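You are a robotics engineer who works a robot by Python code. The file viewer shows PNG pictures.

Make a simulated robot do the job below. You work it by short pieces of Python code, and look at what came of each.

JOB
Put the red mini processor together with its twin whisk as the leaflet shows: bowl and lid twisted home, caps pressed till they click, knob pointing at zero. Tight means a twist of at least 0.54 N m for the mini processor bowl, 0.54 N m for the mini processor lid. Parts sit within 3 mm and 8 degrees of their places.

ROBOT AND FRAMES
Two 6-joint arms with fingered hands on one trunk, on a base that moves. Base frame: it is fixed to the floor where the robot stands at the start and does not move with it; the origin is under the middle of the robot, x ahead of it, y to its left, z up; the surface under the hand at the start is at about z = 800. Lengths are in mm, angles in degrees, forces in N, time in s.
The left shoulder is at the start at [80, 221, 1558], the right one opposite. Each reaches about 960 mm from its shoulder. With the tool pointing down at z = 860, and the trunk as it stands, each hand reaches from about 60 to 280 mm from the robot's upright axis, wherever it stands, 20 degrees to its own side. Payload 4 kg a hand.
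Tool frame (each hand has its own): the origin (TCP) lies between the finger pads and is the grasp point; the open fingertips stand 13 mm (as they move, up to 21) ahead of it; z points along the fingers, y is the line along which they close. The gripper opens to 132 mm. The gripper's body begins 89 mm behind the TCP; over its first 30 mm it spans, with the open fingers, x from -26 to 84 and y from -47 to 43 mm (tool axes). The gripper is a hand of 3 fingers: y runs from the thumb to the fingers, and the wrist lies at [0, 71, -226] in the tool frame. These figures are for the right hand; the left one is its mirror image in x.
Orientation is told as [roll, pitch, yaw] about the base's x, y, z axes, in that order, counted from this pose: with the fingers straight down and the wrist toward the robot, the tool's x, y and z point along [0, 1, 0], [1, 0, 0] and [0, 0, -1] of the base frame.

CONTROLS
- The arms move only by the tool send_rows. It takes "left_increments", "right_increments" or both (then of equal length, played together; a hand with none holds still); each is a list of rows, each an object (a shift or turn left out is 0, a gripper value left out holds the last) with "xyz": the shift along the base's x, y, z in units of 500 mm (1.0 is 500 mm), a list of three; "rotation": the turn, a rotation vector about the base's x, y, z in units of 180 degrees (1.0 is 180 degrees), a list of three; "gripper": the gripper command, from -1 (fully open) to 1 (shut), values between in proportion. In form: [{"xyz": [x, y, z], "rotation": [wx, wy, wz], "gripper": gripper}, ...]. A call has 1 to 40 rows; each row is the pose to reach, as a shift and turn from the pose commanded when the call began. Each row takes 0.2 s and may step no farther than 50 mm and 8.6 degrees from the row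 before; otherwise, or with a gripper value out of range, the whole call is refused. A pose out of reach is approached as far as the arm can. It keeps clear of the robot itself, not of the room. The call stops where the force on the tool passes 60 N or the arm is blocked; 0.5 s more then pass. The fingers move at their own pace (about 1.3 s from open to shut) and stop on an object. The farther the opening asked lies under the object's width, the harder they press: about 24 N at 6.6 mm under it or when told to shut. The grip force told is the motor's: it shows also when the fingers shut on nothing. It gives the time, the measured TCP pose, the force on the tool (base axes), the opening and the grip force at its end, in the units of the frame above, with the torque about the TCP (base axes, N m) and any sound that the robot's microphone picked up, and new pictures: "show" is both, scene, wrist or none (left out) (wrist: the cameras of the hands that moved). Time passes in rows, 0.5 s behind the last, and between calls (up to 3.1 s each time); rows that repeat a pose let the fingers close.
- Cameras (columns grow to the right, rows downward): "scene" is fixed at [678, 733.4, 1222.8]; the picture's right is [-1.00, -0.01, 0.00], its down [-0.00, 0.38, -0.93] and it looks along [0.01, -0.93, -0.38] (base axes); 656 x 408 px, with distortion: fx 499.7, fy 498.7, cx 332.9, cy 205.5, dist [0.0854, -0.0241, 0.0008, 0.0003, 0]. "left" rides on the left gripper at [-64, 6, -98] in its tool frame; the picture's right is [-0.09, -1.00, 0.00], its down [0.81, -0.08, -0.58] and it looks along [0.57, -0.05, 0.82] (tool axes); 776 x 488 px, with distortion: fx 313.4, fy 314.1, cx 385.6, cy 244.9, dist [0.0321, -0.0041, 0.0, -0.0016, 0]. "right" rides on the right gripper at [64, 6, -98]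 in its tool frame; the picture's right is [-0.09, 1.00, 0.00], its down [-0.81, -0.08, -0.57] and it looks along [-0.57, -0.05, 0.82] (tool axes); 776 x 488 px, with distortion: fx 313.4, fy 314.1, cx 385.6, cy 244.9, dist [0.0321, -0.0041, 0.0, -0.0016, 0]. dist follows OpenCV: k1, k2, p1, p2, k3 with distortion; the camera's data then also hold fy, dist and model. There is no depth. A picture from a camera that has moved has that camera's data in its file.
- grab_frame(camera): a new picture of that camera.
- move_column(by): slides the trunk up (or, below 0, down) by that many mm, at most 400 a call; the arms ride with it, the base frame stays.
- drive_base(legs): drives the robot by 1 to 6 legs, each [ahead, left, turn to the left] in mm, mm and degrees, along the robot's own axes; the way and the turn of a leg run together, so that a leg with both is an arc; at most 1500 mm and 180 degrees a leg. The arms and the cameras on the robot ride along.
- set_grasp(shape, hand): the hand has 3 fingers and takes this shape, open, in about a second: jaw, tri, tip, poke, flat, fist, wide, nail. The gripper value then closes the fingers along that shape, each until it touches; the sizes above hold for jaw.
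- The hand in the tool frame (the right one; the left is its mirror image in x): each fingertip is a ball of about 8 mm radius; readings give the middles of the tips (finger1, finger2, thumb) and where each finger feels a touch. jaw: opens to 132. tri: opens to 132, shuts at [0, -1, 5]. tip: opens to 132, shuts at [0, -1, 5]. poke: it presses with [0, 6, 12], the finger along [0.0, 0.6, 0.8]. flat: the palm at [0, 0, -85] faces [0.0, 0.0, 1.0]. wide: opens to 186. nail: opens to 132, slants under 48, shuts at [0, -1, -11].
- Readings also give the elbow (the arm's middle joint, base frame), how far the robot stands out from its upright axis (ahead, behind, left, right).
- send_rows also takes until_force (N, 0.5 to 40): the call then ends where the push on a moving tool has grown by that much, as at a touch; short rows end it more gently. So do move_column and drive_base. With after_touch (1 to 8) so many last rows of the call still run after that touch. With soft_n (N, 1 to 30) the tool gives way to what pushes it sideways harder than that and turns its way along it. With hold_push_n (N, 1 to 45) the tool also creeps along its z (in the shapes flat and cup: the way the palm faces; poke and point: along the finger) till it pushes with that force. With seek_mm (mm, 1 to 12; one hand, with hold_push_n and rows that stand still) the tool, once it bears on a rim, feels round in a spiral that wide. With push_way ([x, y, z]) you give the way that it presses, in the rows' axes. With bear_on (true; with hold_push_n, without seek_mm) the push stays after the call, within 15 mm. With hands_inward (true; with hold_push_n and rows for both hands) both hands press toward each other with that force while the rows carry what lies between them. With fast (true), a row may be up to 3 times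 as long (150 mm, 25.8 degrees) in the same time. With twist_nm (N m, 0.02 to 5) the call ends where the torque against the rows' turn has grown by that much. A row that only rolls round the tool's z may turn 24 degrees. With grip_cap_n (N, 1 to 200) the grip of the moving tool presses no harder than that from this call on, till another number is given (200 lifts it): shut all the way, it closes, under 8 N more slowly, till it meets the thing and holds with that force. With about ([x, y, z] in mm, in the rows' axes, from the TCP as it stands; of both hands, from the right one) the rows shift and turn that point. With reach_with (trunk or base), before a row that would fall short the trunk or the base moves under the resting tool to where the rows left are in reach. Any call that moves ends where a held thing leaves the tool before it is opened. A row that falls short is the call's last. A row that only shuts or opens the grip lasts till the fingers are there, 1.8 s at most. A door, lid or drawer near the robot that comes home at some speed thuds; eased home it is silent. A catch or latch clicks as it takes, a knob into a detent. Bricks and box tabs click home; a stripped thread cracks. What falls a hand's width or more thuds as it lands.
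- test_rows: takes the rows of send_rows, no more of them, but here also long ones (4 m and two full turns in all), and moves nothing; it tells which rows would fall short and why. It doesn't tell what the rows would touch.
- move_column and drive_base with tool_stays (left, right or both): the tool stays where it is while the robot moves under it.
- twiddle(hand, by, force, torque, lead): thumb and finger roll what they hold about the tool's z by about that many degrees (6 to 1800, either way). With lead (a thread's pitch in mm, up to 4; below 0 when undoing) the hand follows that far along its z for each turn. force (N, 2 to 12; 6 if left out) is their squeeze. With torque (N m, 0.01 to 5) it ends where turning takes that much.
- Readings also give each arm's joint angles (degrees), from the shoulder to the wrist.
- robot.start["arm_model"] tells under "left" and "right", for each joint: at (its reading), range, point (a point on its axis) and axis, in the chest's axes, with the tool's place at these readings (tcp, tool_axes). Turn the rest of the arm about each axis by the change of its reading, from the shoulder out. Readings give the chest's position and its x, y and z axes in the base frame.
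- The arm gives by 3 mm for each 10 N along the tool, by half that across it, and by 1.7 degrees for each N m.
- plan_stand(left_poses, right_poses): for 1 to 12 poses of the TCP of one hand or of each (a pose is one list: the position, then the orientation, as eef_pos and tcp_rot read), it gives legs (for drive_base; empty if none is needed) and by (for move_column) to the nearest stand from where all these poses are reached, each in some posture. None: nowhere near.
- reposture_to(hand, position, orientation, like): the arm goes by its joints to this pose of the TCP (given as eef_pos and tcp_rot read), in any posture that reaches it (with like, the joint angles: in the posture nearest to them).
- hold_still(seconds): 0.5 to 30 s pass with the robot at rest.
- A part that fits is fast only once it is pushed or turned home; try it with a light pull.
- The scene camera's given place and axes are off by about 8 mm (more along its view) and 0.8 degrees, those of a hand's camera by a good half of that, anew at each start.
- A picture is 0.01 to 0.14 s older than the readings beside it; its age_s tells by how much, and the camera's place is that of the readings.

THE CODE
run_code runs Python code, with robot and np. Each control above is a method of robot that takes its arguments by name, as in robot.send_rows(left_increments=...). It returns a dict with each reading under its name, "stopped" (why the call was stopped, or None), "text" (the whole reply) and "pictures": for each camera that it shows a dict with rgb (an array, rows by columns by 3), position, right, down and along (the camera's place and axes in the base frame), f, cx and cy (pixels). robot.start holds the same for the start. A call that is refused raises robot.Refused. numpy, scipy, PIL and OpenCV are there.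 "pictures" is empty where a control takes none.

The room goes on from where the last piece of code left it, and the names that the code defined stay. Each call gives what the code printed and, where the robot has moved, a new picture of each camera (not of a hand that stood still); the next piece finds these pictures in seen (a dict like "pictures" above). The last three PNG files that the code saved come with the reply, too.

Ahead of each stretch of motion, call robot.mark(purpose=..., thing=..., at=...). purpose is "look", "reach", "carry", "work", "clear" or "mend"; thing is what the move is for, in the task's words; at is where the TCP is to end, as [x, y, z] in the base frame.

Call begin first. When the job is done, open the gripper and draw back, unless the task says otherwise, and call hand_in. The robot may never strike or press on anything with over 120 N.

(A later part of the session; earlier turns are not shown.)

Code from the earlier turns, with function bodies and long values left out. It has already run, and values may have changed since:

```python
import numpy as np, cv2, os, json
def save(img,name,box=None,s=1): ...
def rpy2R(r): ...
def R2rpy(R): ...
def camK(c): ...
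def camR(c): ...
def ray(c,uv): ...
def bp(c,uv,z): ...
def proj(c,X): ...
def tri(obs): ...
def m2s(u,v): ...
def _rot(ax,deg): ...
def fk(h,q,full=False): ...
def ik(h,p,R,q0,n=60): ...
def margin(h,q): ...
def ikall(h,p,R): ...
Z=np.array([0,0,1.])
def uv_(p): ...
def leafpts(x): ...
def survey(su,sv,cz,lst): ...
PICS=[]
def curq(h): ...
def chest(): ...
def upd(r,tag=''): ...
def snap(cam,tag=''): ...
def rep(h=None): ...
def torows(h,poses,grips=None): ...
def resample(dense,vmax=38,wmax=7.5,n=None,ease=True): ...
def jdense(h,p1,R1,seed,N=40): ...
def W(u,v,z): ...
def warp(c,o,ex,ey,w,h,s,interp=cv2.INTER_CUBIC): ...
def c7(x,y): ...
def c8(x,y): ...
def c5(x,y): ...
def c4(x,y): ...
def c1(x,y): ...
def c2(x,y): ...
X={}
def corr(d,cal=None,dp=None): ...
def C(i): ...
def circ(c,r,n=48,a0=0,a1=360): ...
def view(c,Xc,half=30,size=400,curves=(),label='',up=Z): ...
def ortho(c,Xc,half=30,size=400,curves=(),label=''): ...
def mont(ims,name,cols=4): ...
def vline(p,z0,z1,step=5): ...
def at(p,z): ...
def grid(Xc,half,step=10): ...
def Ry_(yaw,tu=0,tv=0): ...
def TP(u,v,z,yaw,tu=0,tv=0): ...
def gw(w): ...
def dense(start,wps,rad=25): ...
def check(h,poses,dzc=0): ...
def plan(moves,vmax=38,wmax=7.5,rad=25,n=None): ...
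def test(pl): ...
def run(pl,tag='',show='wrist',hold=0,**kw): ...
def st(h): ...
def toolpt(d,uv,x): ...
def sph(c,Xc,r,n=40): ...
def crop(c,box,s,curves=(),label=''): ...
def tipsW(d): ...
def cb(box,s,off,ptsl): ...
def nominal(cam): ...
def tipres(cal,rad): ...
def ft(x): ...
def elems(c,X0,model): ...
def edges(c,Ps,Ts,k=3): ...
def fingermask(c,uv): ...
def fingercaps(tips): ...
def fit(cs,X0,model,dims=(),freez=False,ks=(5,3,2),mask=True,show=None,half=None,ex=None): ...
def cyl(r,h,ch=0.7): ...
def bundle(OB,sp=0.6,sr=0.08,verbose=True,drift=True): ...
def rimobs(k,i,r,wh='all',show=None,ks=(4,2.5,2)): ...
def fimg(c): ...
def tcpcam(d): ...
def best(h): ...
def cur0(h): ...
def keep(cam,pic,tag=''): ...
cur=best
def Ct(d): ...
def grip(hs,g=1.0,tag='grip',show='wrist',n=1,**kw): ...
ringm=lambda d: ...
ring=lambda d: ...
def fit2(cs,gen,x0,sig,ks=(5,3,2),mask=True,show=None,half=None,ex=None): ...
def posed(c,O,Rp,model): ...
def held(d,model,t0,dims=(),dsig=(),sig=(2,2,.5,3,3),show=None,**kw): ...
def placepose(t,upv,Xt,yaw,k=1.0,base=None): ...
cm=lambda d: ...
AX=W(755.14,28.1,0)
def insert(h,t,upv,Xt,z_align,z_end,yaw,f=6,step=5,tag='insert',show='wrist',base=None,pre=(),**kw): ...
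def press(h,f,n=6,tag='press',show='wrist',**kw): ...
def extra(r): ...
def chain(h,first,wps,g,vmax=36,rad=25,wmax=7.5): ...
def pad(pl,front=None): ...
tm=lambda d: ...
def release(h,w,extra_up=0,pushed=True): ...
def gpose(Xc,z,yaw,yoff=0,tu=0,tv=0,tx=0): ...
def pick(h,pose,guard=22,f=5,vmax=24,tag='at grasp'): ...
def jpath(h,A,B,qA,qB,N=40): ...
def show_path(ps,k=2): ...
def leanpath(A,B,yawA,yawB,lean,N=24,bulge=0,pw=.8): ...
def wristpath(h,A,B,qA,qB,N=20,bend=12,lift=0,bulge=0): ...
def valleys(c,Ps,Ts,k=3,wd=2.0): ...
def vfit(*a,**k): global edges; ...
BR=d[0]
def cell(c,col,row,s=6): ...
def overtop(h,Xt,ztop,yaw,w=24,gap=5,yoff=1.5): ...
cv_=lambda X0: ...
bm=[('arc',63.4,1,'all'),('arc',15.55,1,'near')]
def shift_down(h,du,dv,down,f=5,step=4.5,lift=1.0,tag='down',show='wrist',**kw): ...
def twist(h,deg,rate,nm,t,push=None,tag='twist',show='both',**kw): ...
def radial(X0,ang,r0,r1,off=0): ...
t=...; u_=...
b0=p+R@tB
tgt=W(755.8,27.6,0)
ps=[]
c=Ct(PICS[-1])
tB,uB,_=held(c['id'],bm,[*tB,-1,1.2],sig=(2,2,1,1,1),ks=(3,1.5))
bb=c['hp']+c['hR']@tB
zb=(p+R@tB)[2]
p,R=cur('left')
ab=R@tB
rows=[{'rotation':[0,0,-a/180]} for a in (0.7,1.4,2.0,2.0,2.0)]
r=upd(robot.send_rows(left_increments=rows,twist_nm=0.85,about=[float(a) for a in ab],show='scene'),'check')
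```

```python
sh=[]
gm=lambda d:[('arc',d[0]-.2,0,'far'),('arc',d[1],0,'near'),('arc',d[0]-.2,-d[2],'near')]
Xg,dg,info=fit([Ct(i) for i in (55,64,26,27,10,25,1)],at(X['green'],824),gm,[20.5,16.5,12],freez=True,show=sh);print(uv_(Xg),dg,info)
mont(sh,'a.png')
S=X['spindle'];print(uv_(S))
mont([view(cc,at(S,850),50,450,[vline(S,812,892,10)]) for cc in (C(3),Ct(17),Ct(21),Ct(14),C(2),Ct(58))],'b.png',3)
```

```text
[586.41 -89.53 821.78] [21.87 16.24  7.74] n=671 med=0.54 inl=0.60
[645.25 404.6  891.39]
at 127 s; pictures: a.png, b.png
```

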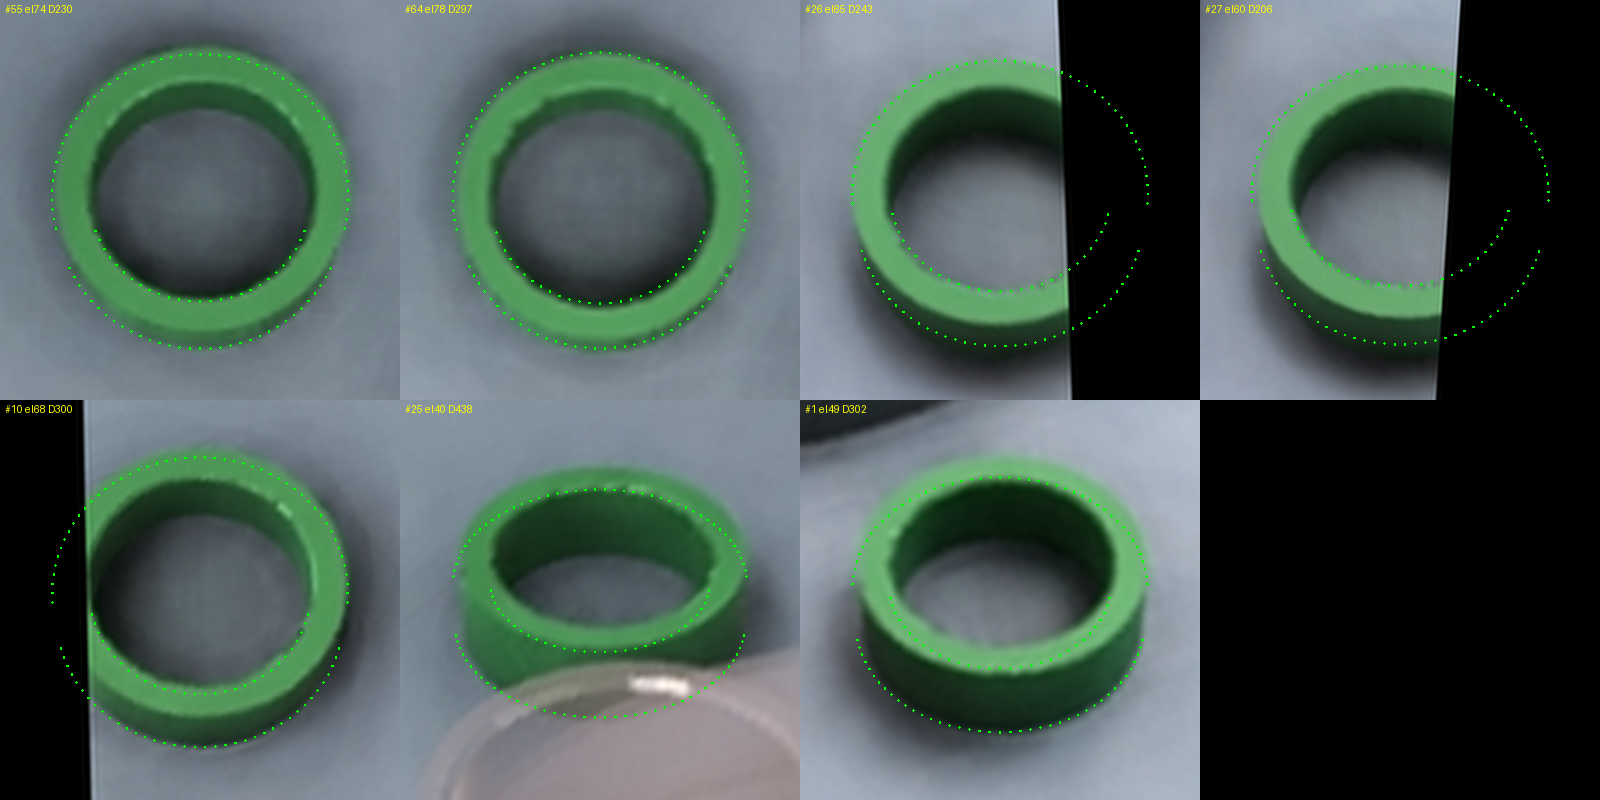

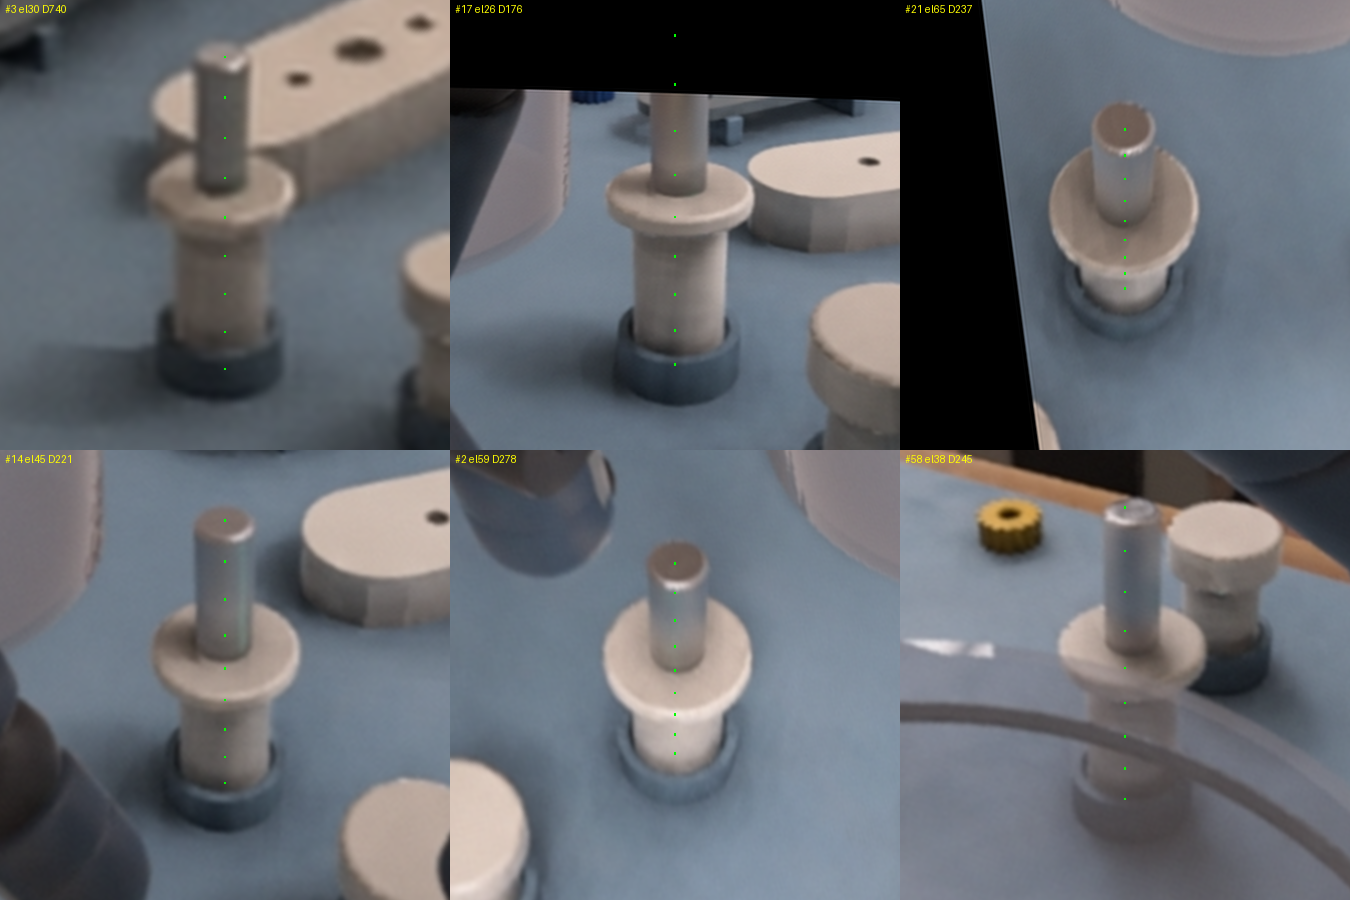

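```python
L0=W(622,-203,812)
cv_=[circ(L0,76,90),circ(at(L0,842),72,90),vline(L0,812,872,10)]
mont([view(cc,at(L0,835),105,560,cv_) for cc in (C(3),Ct(26),Ct(42),Ct(25),Ct(64),Ct(35))],'a.png',3)
```

```text
at 127 s; pictures: a.png
```

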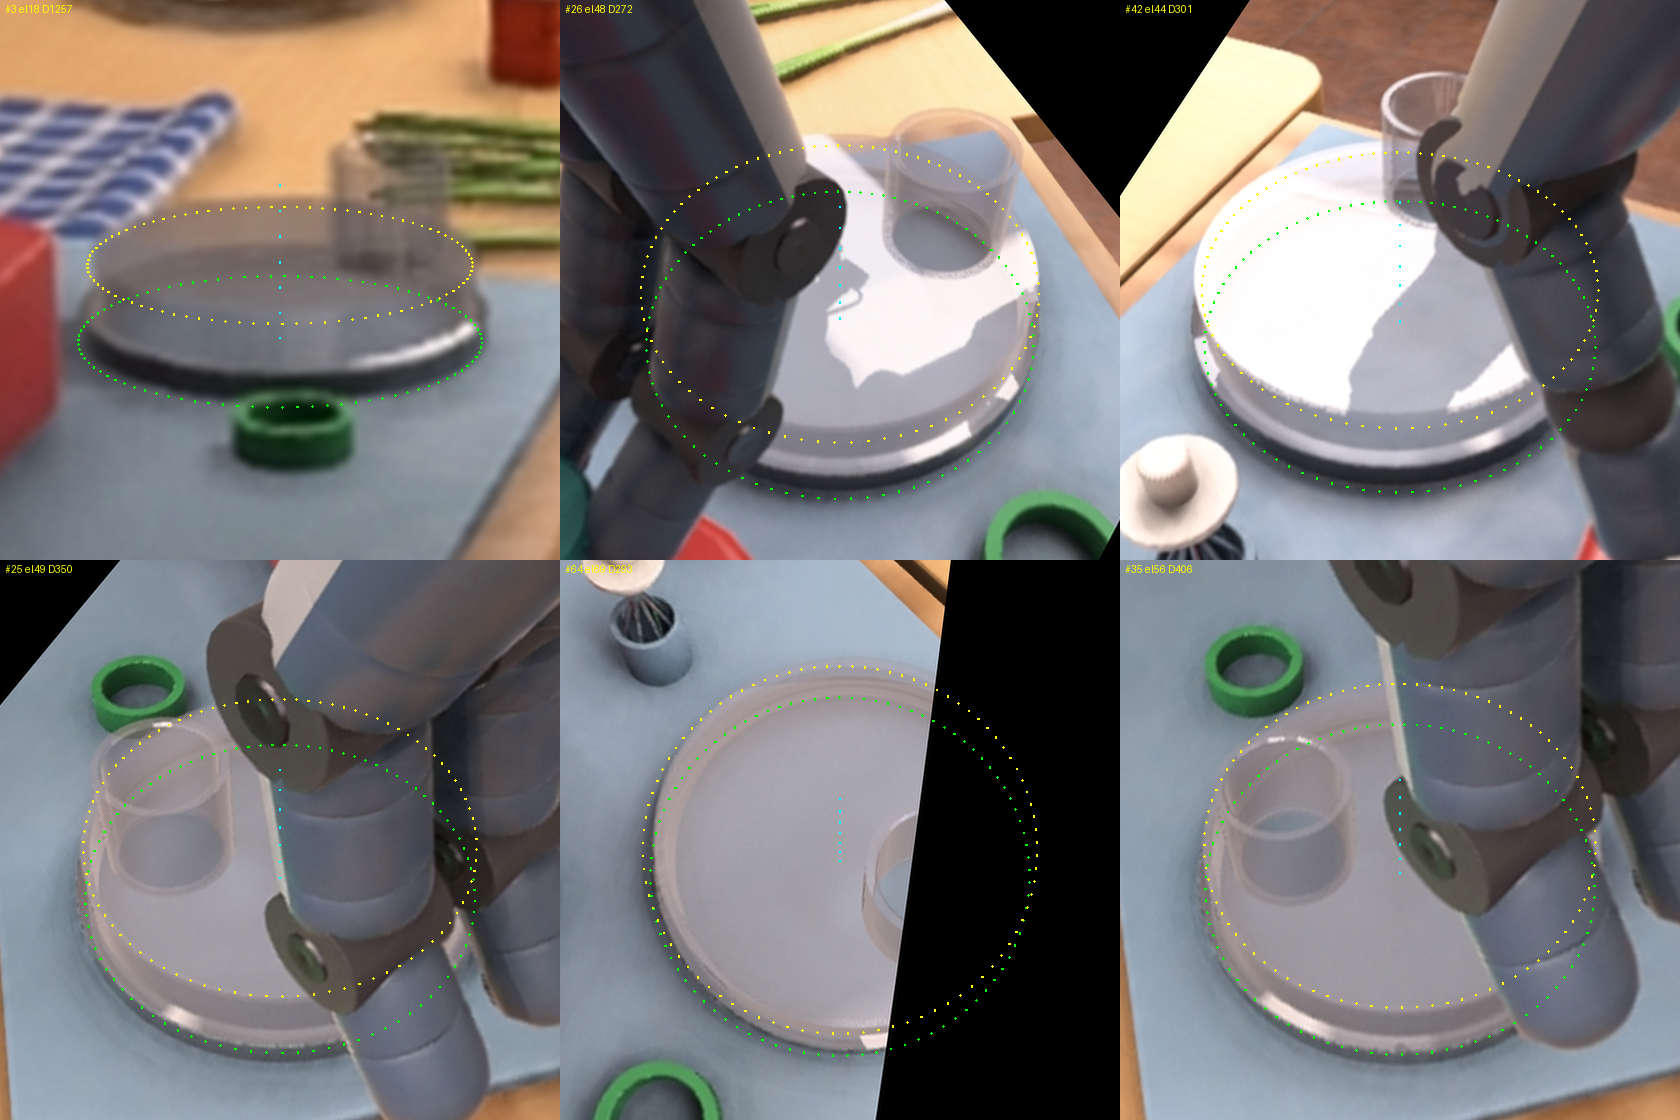

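```python
p,R=cur('left');GR=at(Xg,826);SP=X['spindle']
rel=([(p,R),(p+Z*2,R)],[1-172/93]*2,0)
ll=chain('left',rel,[(p+Z*50,R),TP(700,250,1025,85),gpose(SP,975,100),gpose(SP,950,100)],1-150/93,vmax=42,rad=30)
rr=plan({'right':([gpose(GR,930,160),gpose(GR,875,160)],gw(56))},vmax=25,rad=30)['right']
pl=pad({'left':ll,'right':rr},front='right')
if test(pl):
    robot.mark(purpose='reach',thing='green ring and spindle',at=list(at(GR,827)))
    r=run(pl,'hover ring/spindle',show='both')
    r=upd(robot.set_grasp(shape='tip',hand='left'));print(r['left_fingertips'],r['left_width']);a=snap('left','tip shape')
```

```text
left 16 margin -1 err 2.1 qend [  25.   10.   98.   42. -113.   90.]
right 16 margin 16 err 0.1 qend [ -17.  -13.  110.  -25.  -66. -139.]
left hand would fall short: row 8, 9, 10, 11, 12, 13, 14 (row 8: joint 5 at its end (1 is at the shoulder); short by 27.0 mm and 3.0 degrees; another posture of the arm reaches the last pose; with reach_with the robot looks for a place from which the rows are in reach)
at 127 s; pictures: scene
```

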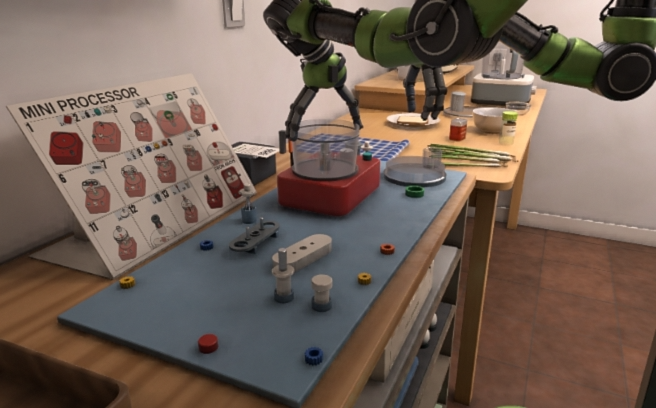

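```python
ll=chain('left',rel,[(p+Z*42,Ry_(62)),TP(730,170,1015,105),gpose(SP,975,125),gpose(SP,950,125)],1-150/93,vmax=42,rad=30)
pl=pad({'left':ll,'right':rr},front='right')
if test(pl):
    robot.mark(purpose='reach',thing='green ring and spindle',at=list(at(GR,827)))
    r=run(pl,'hover ring/spindle',show='both')
    r=upd(robot.set_grasp(shape='tip',hand='left'));print(r['left_fingertips'],r['left_width']);a=snap('left','tip shape')
```

```text
left 18 margin 8 err 0.1 qend [ 25.   5. 104.  40. -98. 109.]
right 18 margin 16 err 0.1 qend [ -17.  -13.  110.  -25.  -66. -139.]
every row is in reach
  pic 79 scene hover ring/spindle
  pic 80 right hover ring/spindle
  pic 81 left hover ring/spindle
  left uvz [644.1 406.6 951.1] rpy [  0.    0.  124.2] F [-0.1 -0.4  0.2] T [0.01 0.03 0.02] w 148.9 g 0.0 q [ 26.   5. 104.  40. -99. 109.] cz 1470.5 t 132.0 stop: None
  right uvz [586.4 -89.7 874.7] rpy [  0.1   0.  160. ] F [0.  0.1 0.6] T [-0.   -0.02  0.  ] w 56.3 g 0.2 q [ -17.  -13.  110.  -25.  -65. -139.] cz 1470.5 t 132.0 stop: None
[[-11.4, 74.5, 4.5], [11.9, 74.1, 4.8], [0.4, -76.5, 3.6]] 131.9
  pic 82 left tip shape
at 133 s; pictures: scene, right, left
```

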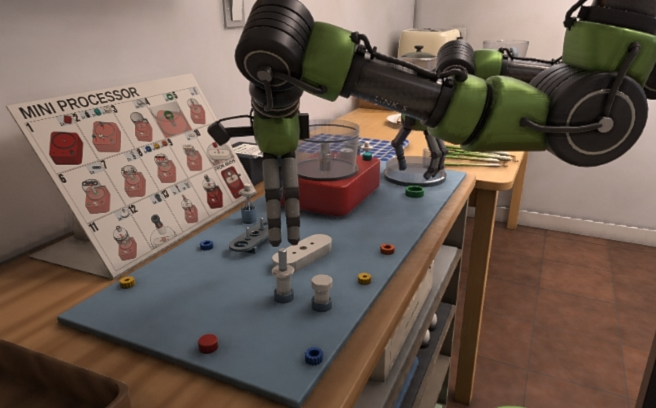

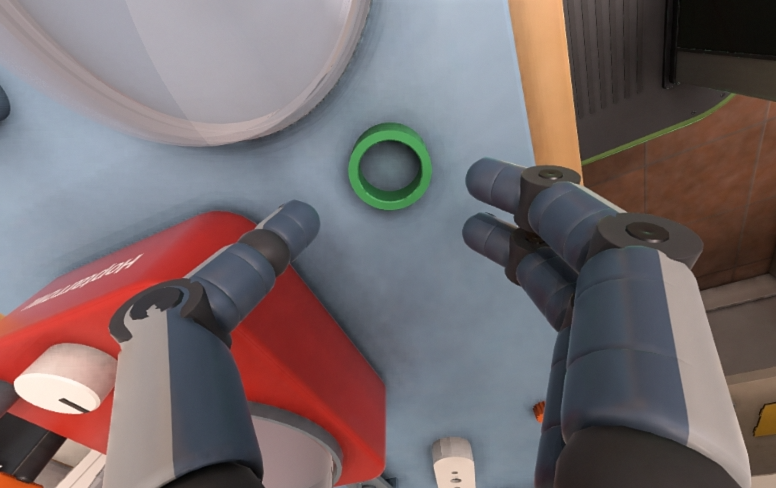

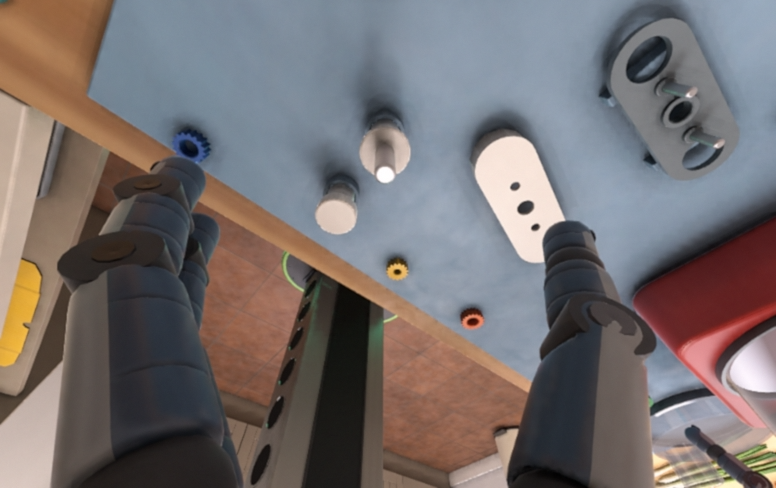

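```python
sh=[];c=Ct(80)
gm=[('arc',21.3,0,'far'),('arc',16.7,0,'near'),('arc',21.3,-14,'near')]
Xg,d,info=fit([Ct(i) for i in (80,55,26,27,25,1,10)],at(GR,826),lambda d:[('arc',d[0],0,'far'),('arc',d[1],0,'near'),('arc',d[0],-d[2],'near')],[21.3,16.7,14],freez=True,ks=(3,2));print(uv_(Xg),d,info);dG=d
gm=[('arc',d[0],0,'far'),('arc',d[1],0,'near'),('arc',d[0],-d[2],'near')]
GR,_,info=fit([c],Xg,gm,show=sh);print('ring',uv_(GR),info)
spm=lambda d:[('arc',5.4,d[0]-.4,'far'),('side',5.5,d[0]-16,5.5,d[0]-1),('arc',d[1],d[2]-.5,(75,150)),('arc',d[1],d[2]-.5,(210,285)),('arc',d[1],d[2]-d[3],'near'),('side',d[4],14,d[4],28)]
Xs,d,info=fit([C(3),Ct(17),Ct(21),Ct(14),C(2),Ct(82),Ct(13)],at(SP,812),spm,[80,16,47,4,11],show=sh,ks=(3,2));print('spindle',uv_(Xs),d,info);dS=d
Xs,_,info=fit([Ct(82)],Xs,spm(dS),ks=(3,2));print(uv_(Xs),info)
mont(sh,'a.png')
```

```text
[586.41 -89.79 826.58] [21.11 16.67 13.73] n=627 med=0.23 inl=0.88
ring [586.41 -89.82 826.58] n=114 med=0.11 inl=1.00
spindle [645.37 404.84 812.  ] [79.71 15.92 48.    4.17 10.81] n=600 med=0.62 inl=0.55
[644.57 404.63 812.  ] n=91 med=0.35 inl=0.67
at 133 s; pictures: a.png
```

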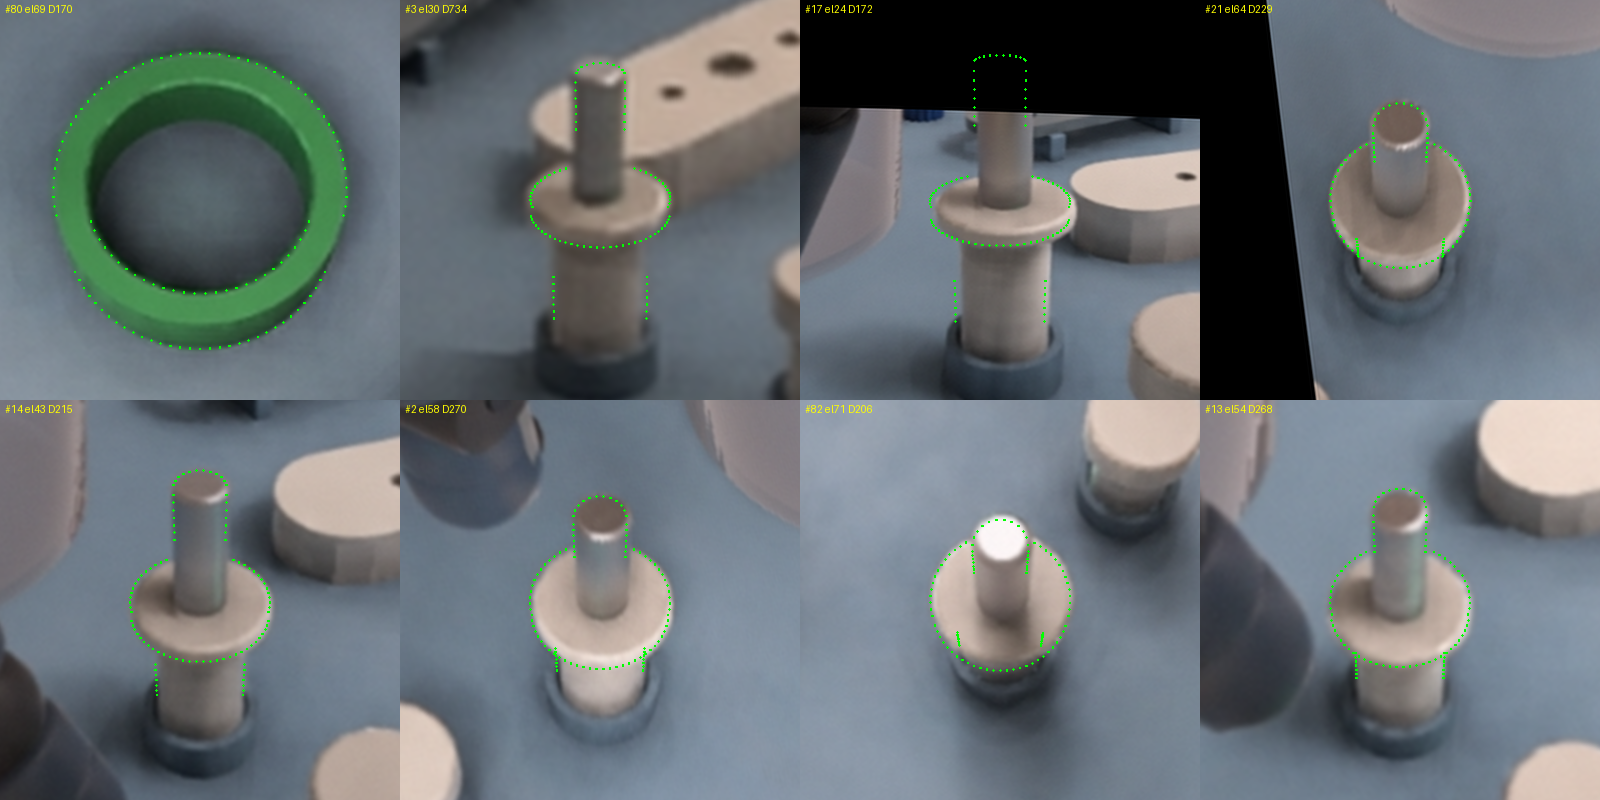

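```python
SP=Xs
gR=gpose(GR,827.5,160,1.0,tx=-2);gL=gpose(SP,842+5,125,1.7,tx=-1.5)
pl=plan({'right':([(gR[0]+Z*18,gR[1])],None),'left':([(gL[0]+Z*40,gL[1])],gw(44))},vmax=20)
r=run(pl,'approach');print(r['left_fingertips'])
c=Ct(PICS[-2]) if PICS[-2]['cam']=='right' else Ct(PICS[-1]);GR,_,info=fit([c],GR,gm);print('ring',uv_(GR),info)
c=Ct(PICS[-2]) if PICS[-2]['cam']=='left' else Ct(PICS[-1]);sh=[];SP,_,info=fit([c],SP,spm(dS),ks=(4,2),show=sh);print('spindle',uv_(SP),info)
mont(sh,'a.png')
```

```text
pic 83 right approach
  pic 84 left approach
  right uvz [586.6 -90.  846.7] rpy [ -0.2  -2.1 160.1] F [ 0.1 -0.   0. ] T [-0.01 -0.06  0.03] w 56.3 g 0.0 q [ -16.  -12.  105.  -24.  -63. -138.] cz 1470.5 t 134.8 stop: None
  left uvz [646.8 402.5 886. ] rpy [  0.2  -1.5 125.1] F [ 0.2 -0.5  0.2] T [-0.02 -0.02 -0.03] w 41.7 g 0.0 q [ 24.   4.  95.  38. -90. 104.] cz 1470.5 t 134.8 stop: None
[[-12.3, 28.1, 4.8], [11.4, 28.3, 4.7], [-0.2, -27.1, 4.0]]
ring [586.97 -90.43 826.58] n=114 med=0.10 inl=0.97
spindle [645.33 405.35 812.  ] n=91 med=0.33 inl=0.75
at 135 s; pictures: scene, right, left, a.png
```

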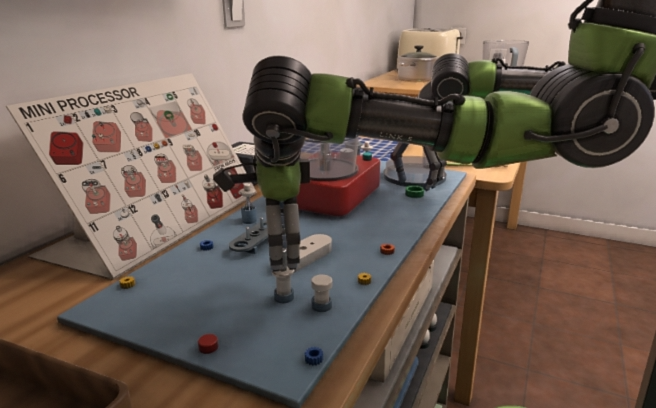

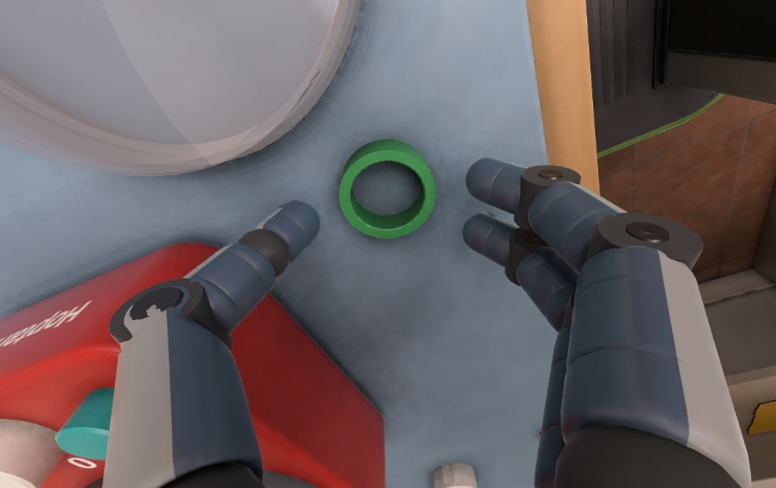

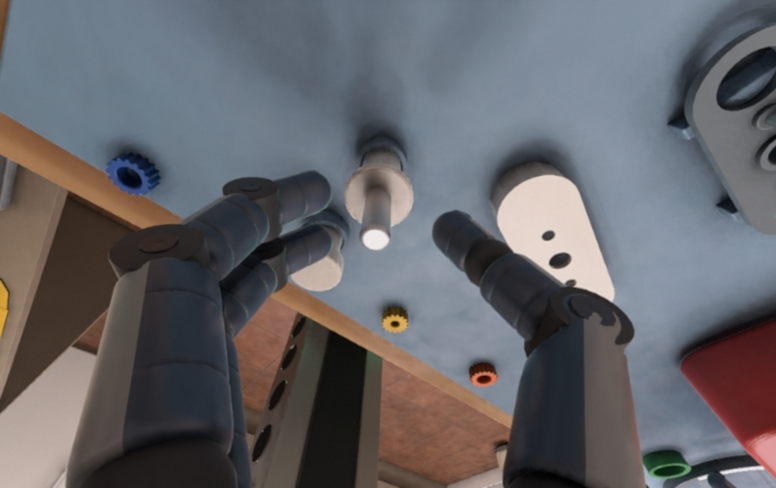

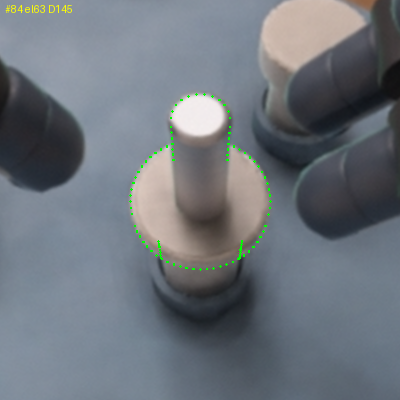

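```python
gR=gpose(GR,827.5,160,1.0,tx=-2);gL=gpose(SP,846,125,1.7,tx=-1.5)
pl=plan({'right':([(gR[0]+Z*14,gR[1]),gR],None),'left':([(gL[0]+Z*32,gL[1]),gL],None)},vmax=5.5,rad=6,n=9)
r=run(pl,'at grasp',until_force=4);print(r.get('left_touch'),r.get('right_touch'))
def last(cam): return [d for d in PICS if d['cam']==cam][-1]['id']
iG,iS=last('right'),last('left')
G2,_,info=fit([Ct(iG)],GR,gm);print('ring',uv_(G2),info)
S2,_,info=fit([Ct(iS)],SP,spm(dS),ks=(4,2));print('spindle',uv_(S2),info)
if r['stopped'] is None and np.linalg.norm(G2-GR)<2.5 and np.linalg.norm(S2-SP)<2.5:
    r=grip(['left','right'],n=2,grip_cap_n=16);print(r.get('left_touch'),r.get('right_touch'))
```

```text
pic 85 right at grasp
  pic 86 left at grasp
  right uvz [588.3 -90.1 827.4] rpy [  0.3  -1.7 160. ] F [-0.  -0.2  2.1] T [-0.02 -0.08 -0.02] w 55.9 g 0.1 q [ -16.  -12.  102.  -25.  -60. -137.] cz 1470.5 t 137.4 stop: None
  left uvz [645.1 402.7 845.6] rpy [ -0.3  -1.4 125.1] F [-0.3  0.3  1.3] T [-0.04  0.01  0.01] w 43.0 g 0.0 q [ 24.   4.  89.  38. -85. 100.] cz 1470.5 t 137.4 stop: None
None [None, None, [-2.0, -40.9, 13.1]]
ring [587.   -89.47 826.58] n=113 med=0.14 inl=0.97
spindle [644.35 404.57 812.  ] n=92 med=0.33 inl=0.73
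  pic 87 right grip
  pic 88 left grip
  >> left_mean force: [0.05, 0.03, 0.16] | right_mean force: [0.61, -0.56, 1.79]
  left uvz [645.4 402.8 845.6] rpy [ -0.3  -1.4 125.1] F [-0.8 -0.6  0.3] T [-0.02  0.    0.02] w 11.9 g 16.0 q [ 24.   4.  89.  38. -85. 100.] cz 1470.5 t 139.8 stop: None
   tips [[-12.1, 14.4, 4.8], [11.3, 13.9, 4.6], [0.0, -13.6, 3.4]]
  right uvz [588.2 -90.1 827.1] rpy [  0.3  -1.9 160. ] F [0.1 0.2 0.7] T [ 0.02 -0.01 -0.02] w 33.7 g 11.1 q [ -16.  -12.  102.  -25.  -60. -137.] cz 1470.5 t 139.8 stop: None
   tips [[12.2, 22.9, 5.5], [-12.2, 24.7, 5.4], [-0.8, -28.5, 3.5]]
[[-7.7, 9.2, 5.4], [7.6, 10.5, 5.2], [-0.3, -6.7, 3.9]] [[10.1, 16.5, 5.2], [-10.3, 18.7, 4.5], [-1.4, -22.2, 4.4]]
at 140 s; pictures: scene, right, left
```

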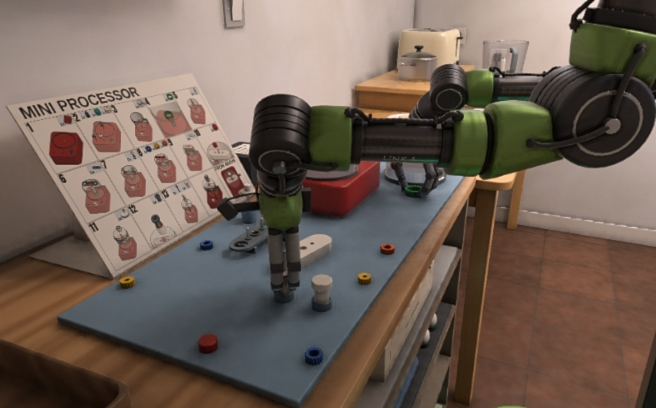

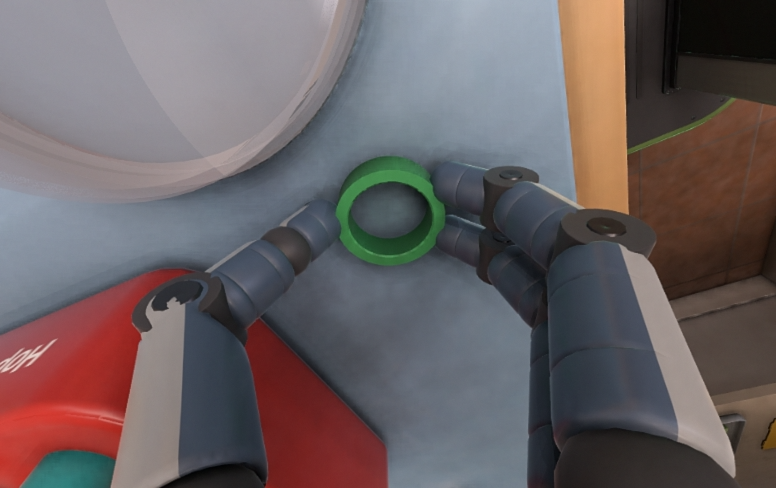

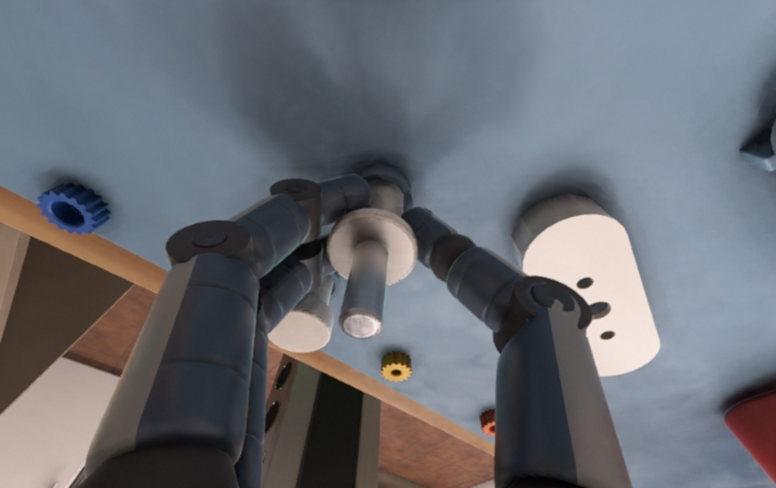

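```python
pr_,Rr=cur('right');pl_,Rl=cur('left')
robot.mark(purpose='carry',thing='green ring',at=list(at(AX,930)))
g=gpose(AX,975,160,-1,tx=-2)
pl=plan({'right':([(pr_+Z*60,Rr),(W(640,-50,1005),Rr),(at(g[0],1012),g[1]),g],None),'left':([(pl_+Z*70,Rl),TP(690,290,1010,125)],None)},vmax=36,rad=25)
if test(pl):
    r=run(pl,'ring hover',show='both');print(r.get('left_touch'),r.get('right_touch'))
```

```text
right 13 margin 26 err 0.1 qend [ -24.   20.   88.  -26.  -80. -138.]
left 13 margin 19 err 0.2 qend [  8.  10. 108.  35. -96. 128.]
every row is in reach
  pic 89 scene ring hover
  pic 90 right ring hover
  pic 91 left ring hover
  right uvz [754.5  27.7 975. ] rpy [  0.   -2.3 160. ] F [ 0.1 -0.   0.5] T [ 0.    0.01 -0.02] w 33.6 g 11.2 q [ -24.   20.   89.  -25.  -81. -138.] cz 1470.6 t 143.2 stop: None
  left uvz [ 692.1  291.  1011.8] rpy [  0.   -0.2 125.2] F [ 0.3  0.7 -0.1] T [-0.02  0.01  0.01] w 12.0 g 15.8 q [  8.   9. 110.  35. -97. 128.] cz 1470.6 t 143.2 stop: None
[[-8.1, 9.9, 4.4], [8.5, 9.5, 5.4], [0.3, -7.5, 3.8]] [[10.0, 17.4, 5.2], [-10.4, 18.2, 5.3], [-0.9, -22.6, 3.7]]
at 143 s; pictures: scene, right, left
```

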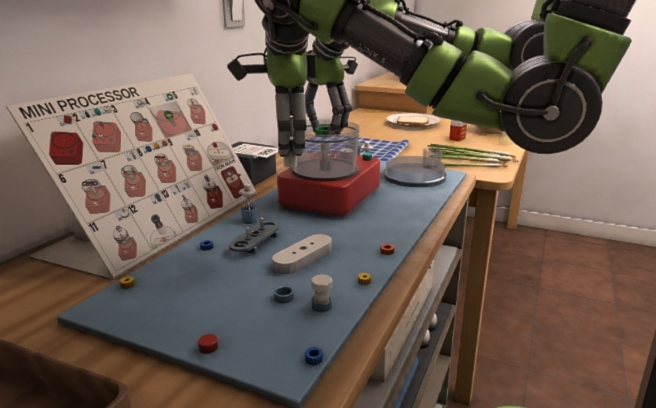

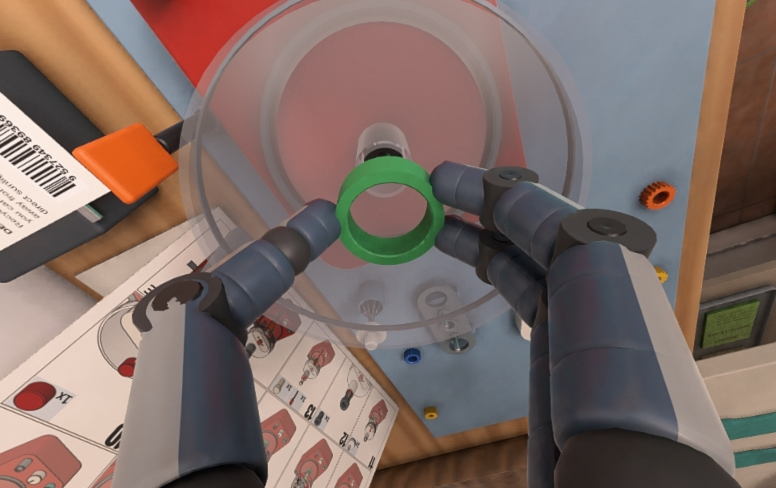

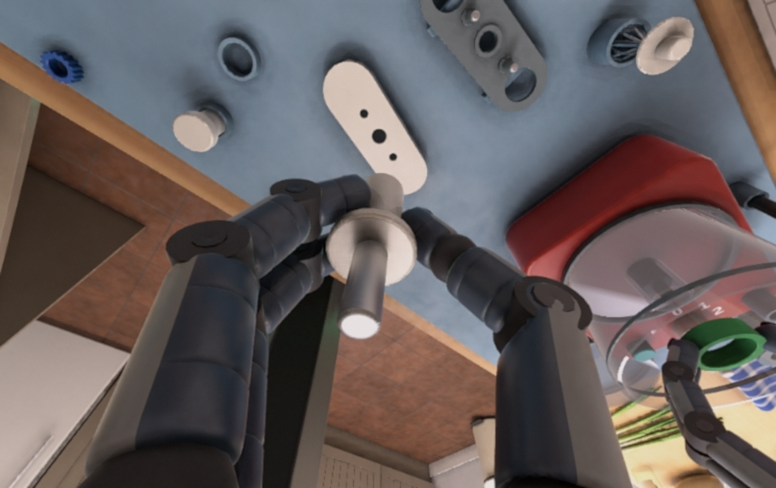

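```python
sh=[];c=Ct(90)
grm=[('arc',dG[0],dG[2],'far'),('arc',dG[1],dG[2],'near'),('arc',dG[0],0,'near'),('arc',dG[1],0,(120,240))]
tG,uG,_=held(90,grm,[0,-1,14.5,2,0],sig=(1.5,2,1.5,3,3),show=sh)
def bowlaxis(c,X0=None,show=None,ex=None):
    X0=at(AX,883) if X0 is None else X0
    Xq,_,info=vfit([c],at(X0,964.3),[('arc',BR,0,'all')],ks=(3,2),show=show);print('  bowl dark ring',uv_(Xq),info)
    return Xq
bowlaxis(c,show=sh)
Xq,d,info=fit([c],at(AX,883),lambda d:[('arc',d[0],0,(-100,100))],[63.4],ks=(2,1.5),show=sh);print('floor',uv_(Xq),d,info)
Xq,d,info=fit([c],at(AX,883),[('arc',15.55,0,'near')],ks=(3,1.5),show=sh);print('tube foot',uv_(Xq),d,info)
mont(sh,'a.png',2)
mont([crop(c,(335,110,450,275),7,[circ(at(AX,922),15.5),circ(at(AX,922),12.75),circ(at(AX,883),15.5),circ(at(AX,906.3),11)])],'b.png')
```

```text
held [ 0.05 -0.9  13.94  2.3   1.65] n=112 med=0.16 inl=0.97
  bowl dark ring [755.27  27.63 964.3 ] n=53 med=0.95 inl=0.40
floor [756.    29.12 883.  ] [64.07] n=66 med=0.10 inl=0.95
tube foot [755.82  28.56 883.  ] [] n=26 med=0.12 inl=1.00
at 143 s; pictures: a.png, b.png
```

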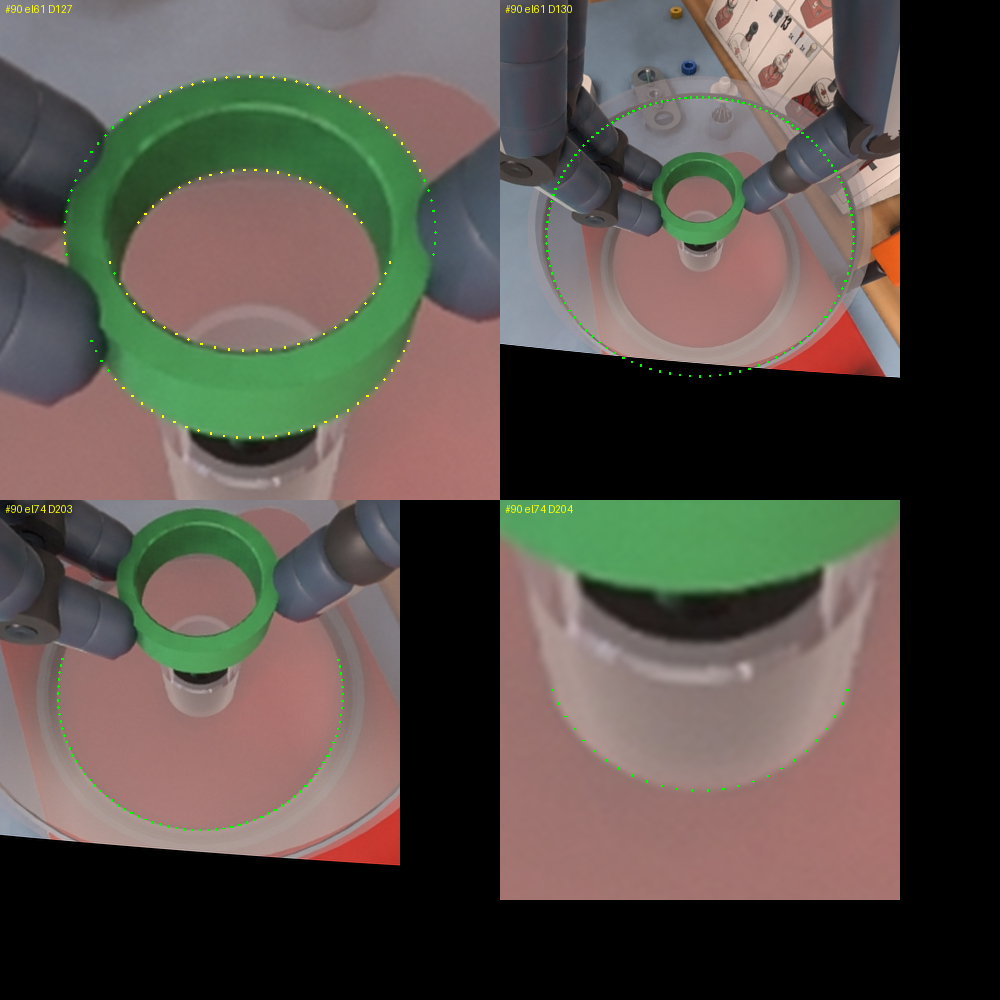

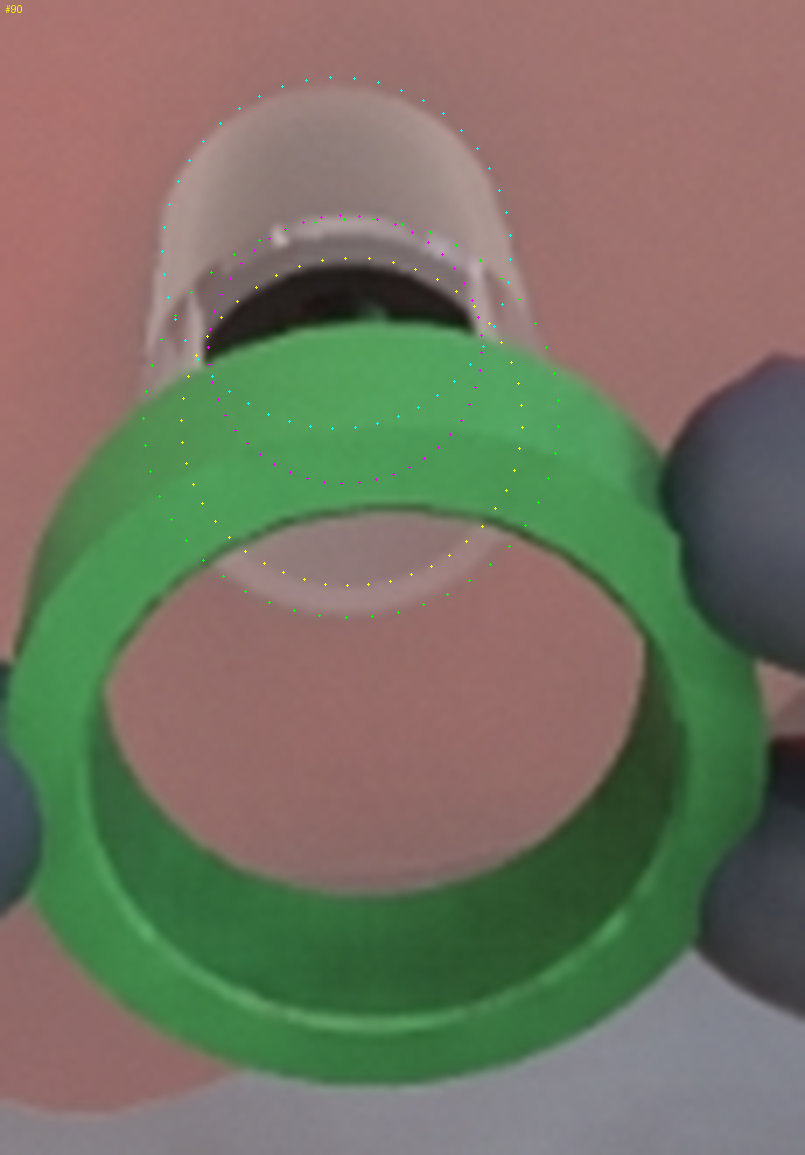

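```python
r=insert('right',tG,uG,W(755.3,28.3,0),930,910,160,f=3.5,step=4.5);print(r.get('right_touch'))
```

```text
pic 92 right insert
  right uvz [754.7  29.1 923. ] rpy [ -1.6  -2.  160.1] F [-0.9  0.3  0.4] T [-0.03 -0.03 -0.01] w 34.1 g 11.5 q [ -23.   18.   83.  -25.  -72. -134.] cz 1470.6 t 146.2 stop: None
  part at [755.22  29.24 909.03]
[[10.2, 16.9, 4.7], [-9.7, 17.8, 5.2], [-1.1, -21.9, 4.3]]
at 146 s; pictures: scene, right
```

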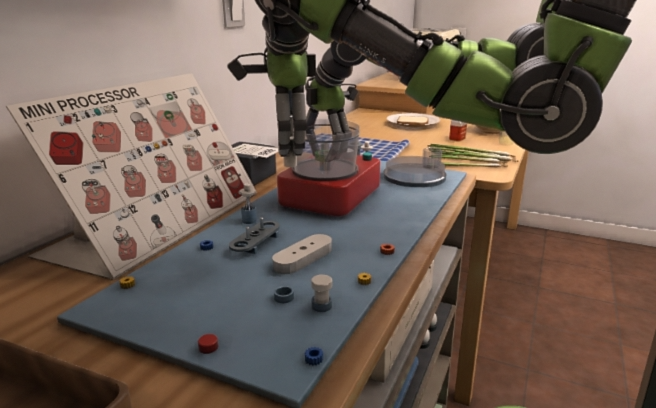

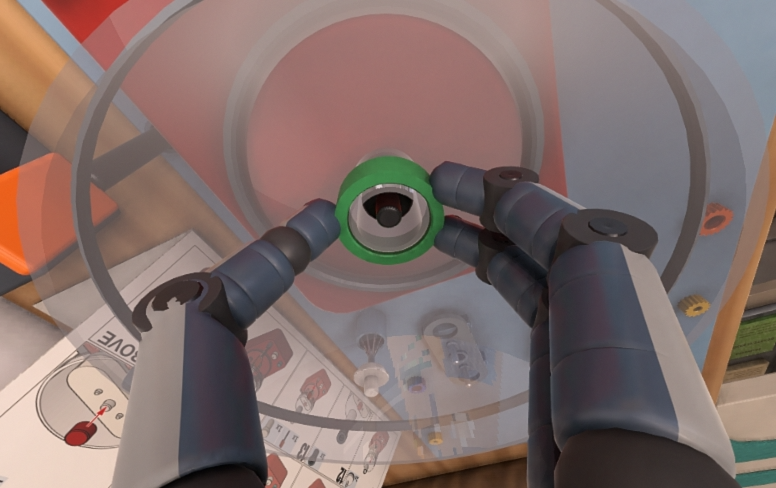

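```python
robot.mark(purpose='clear',thing='green ring',at=list(at(AX,1015)))
r=grip('right',gw(45),tag='ring let go');print(r.get('right_touch'))
c=Ct(PICS[-1]);sh=[]
Xq,d,info=fit([c],at(AX,898.5),gm,freez=True,ks=(6,3,2),show=sh,half=35);print(uv_(Xq),info)
s=snap('scene');l=snap('left')
mont(sh+[view(C(s['id']),at(AX,905),60,400,[circ(at(AX,885),21),circ(at(AX,899),21)]),view(Ct(l),at(AX,905),60,400,[circ(at(AX,885),21),circ(at(AX,899),21)])],'a.png')
```

```text
pic 93 right ring let go
  >> left_mean force: [0.01, -0.17, 0.1] | right_mean force: [-0.54, -0.35, 0.07]
  right uvz [754.9  29.5 923. ] rpy [ -1.7  -2.  160.1] F [ 0.1 -0.4 -0.6] T [-0.    0.01 -0.02] w 44.2 g 0.0 q [ -23.   18.   83.  -25.  -72. -134.] cz 1470.6 t 147.3 stop: None
   tips [[12.1, 30.2, 5.1], [-12.8, 30.6, 5.9], [-0.1, -31.4, 4.1]]
None
[755.5   28.49 900.66] n=113 med=0.18 inl=0.93
  pic 94 scene 
  pic 95 left
at 147 s; pictures: scene, right, a.png
```

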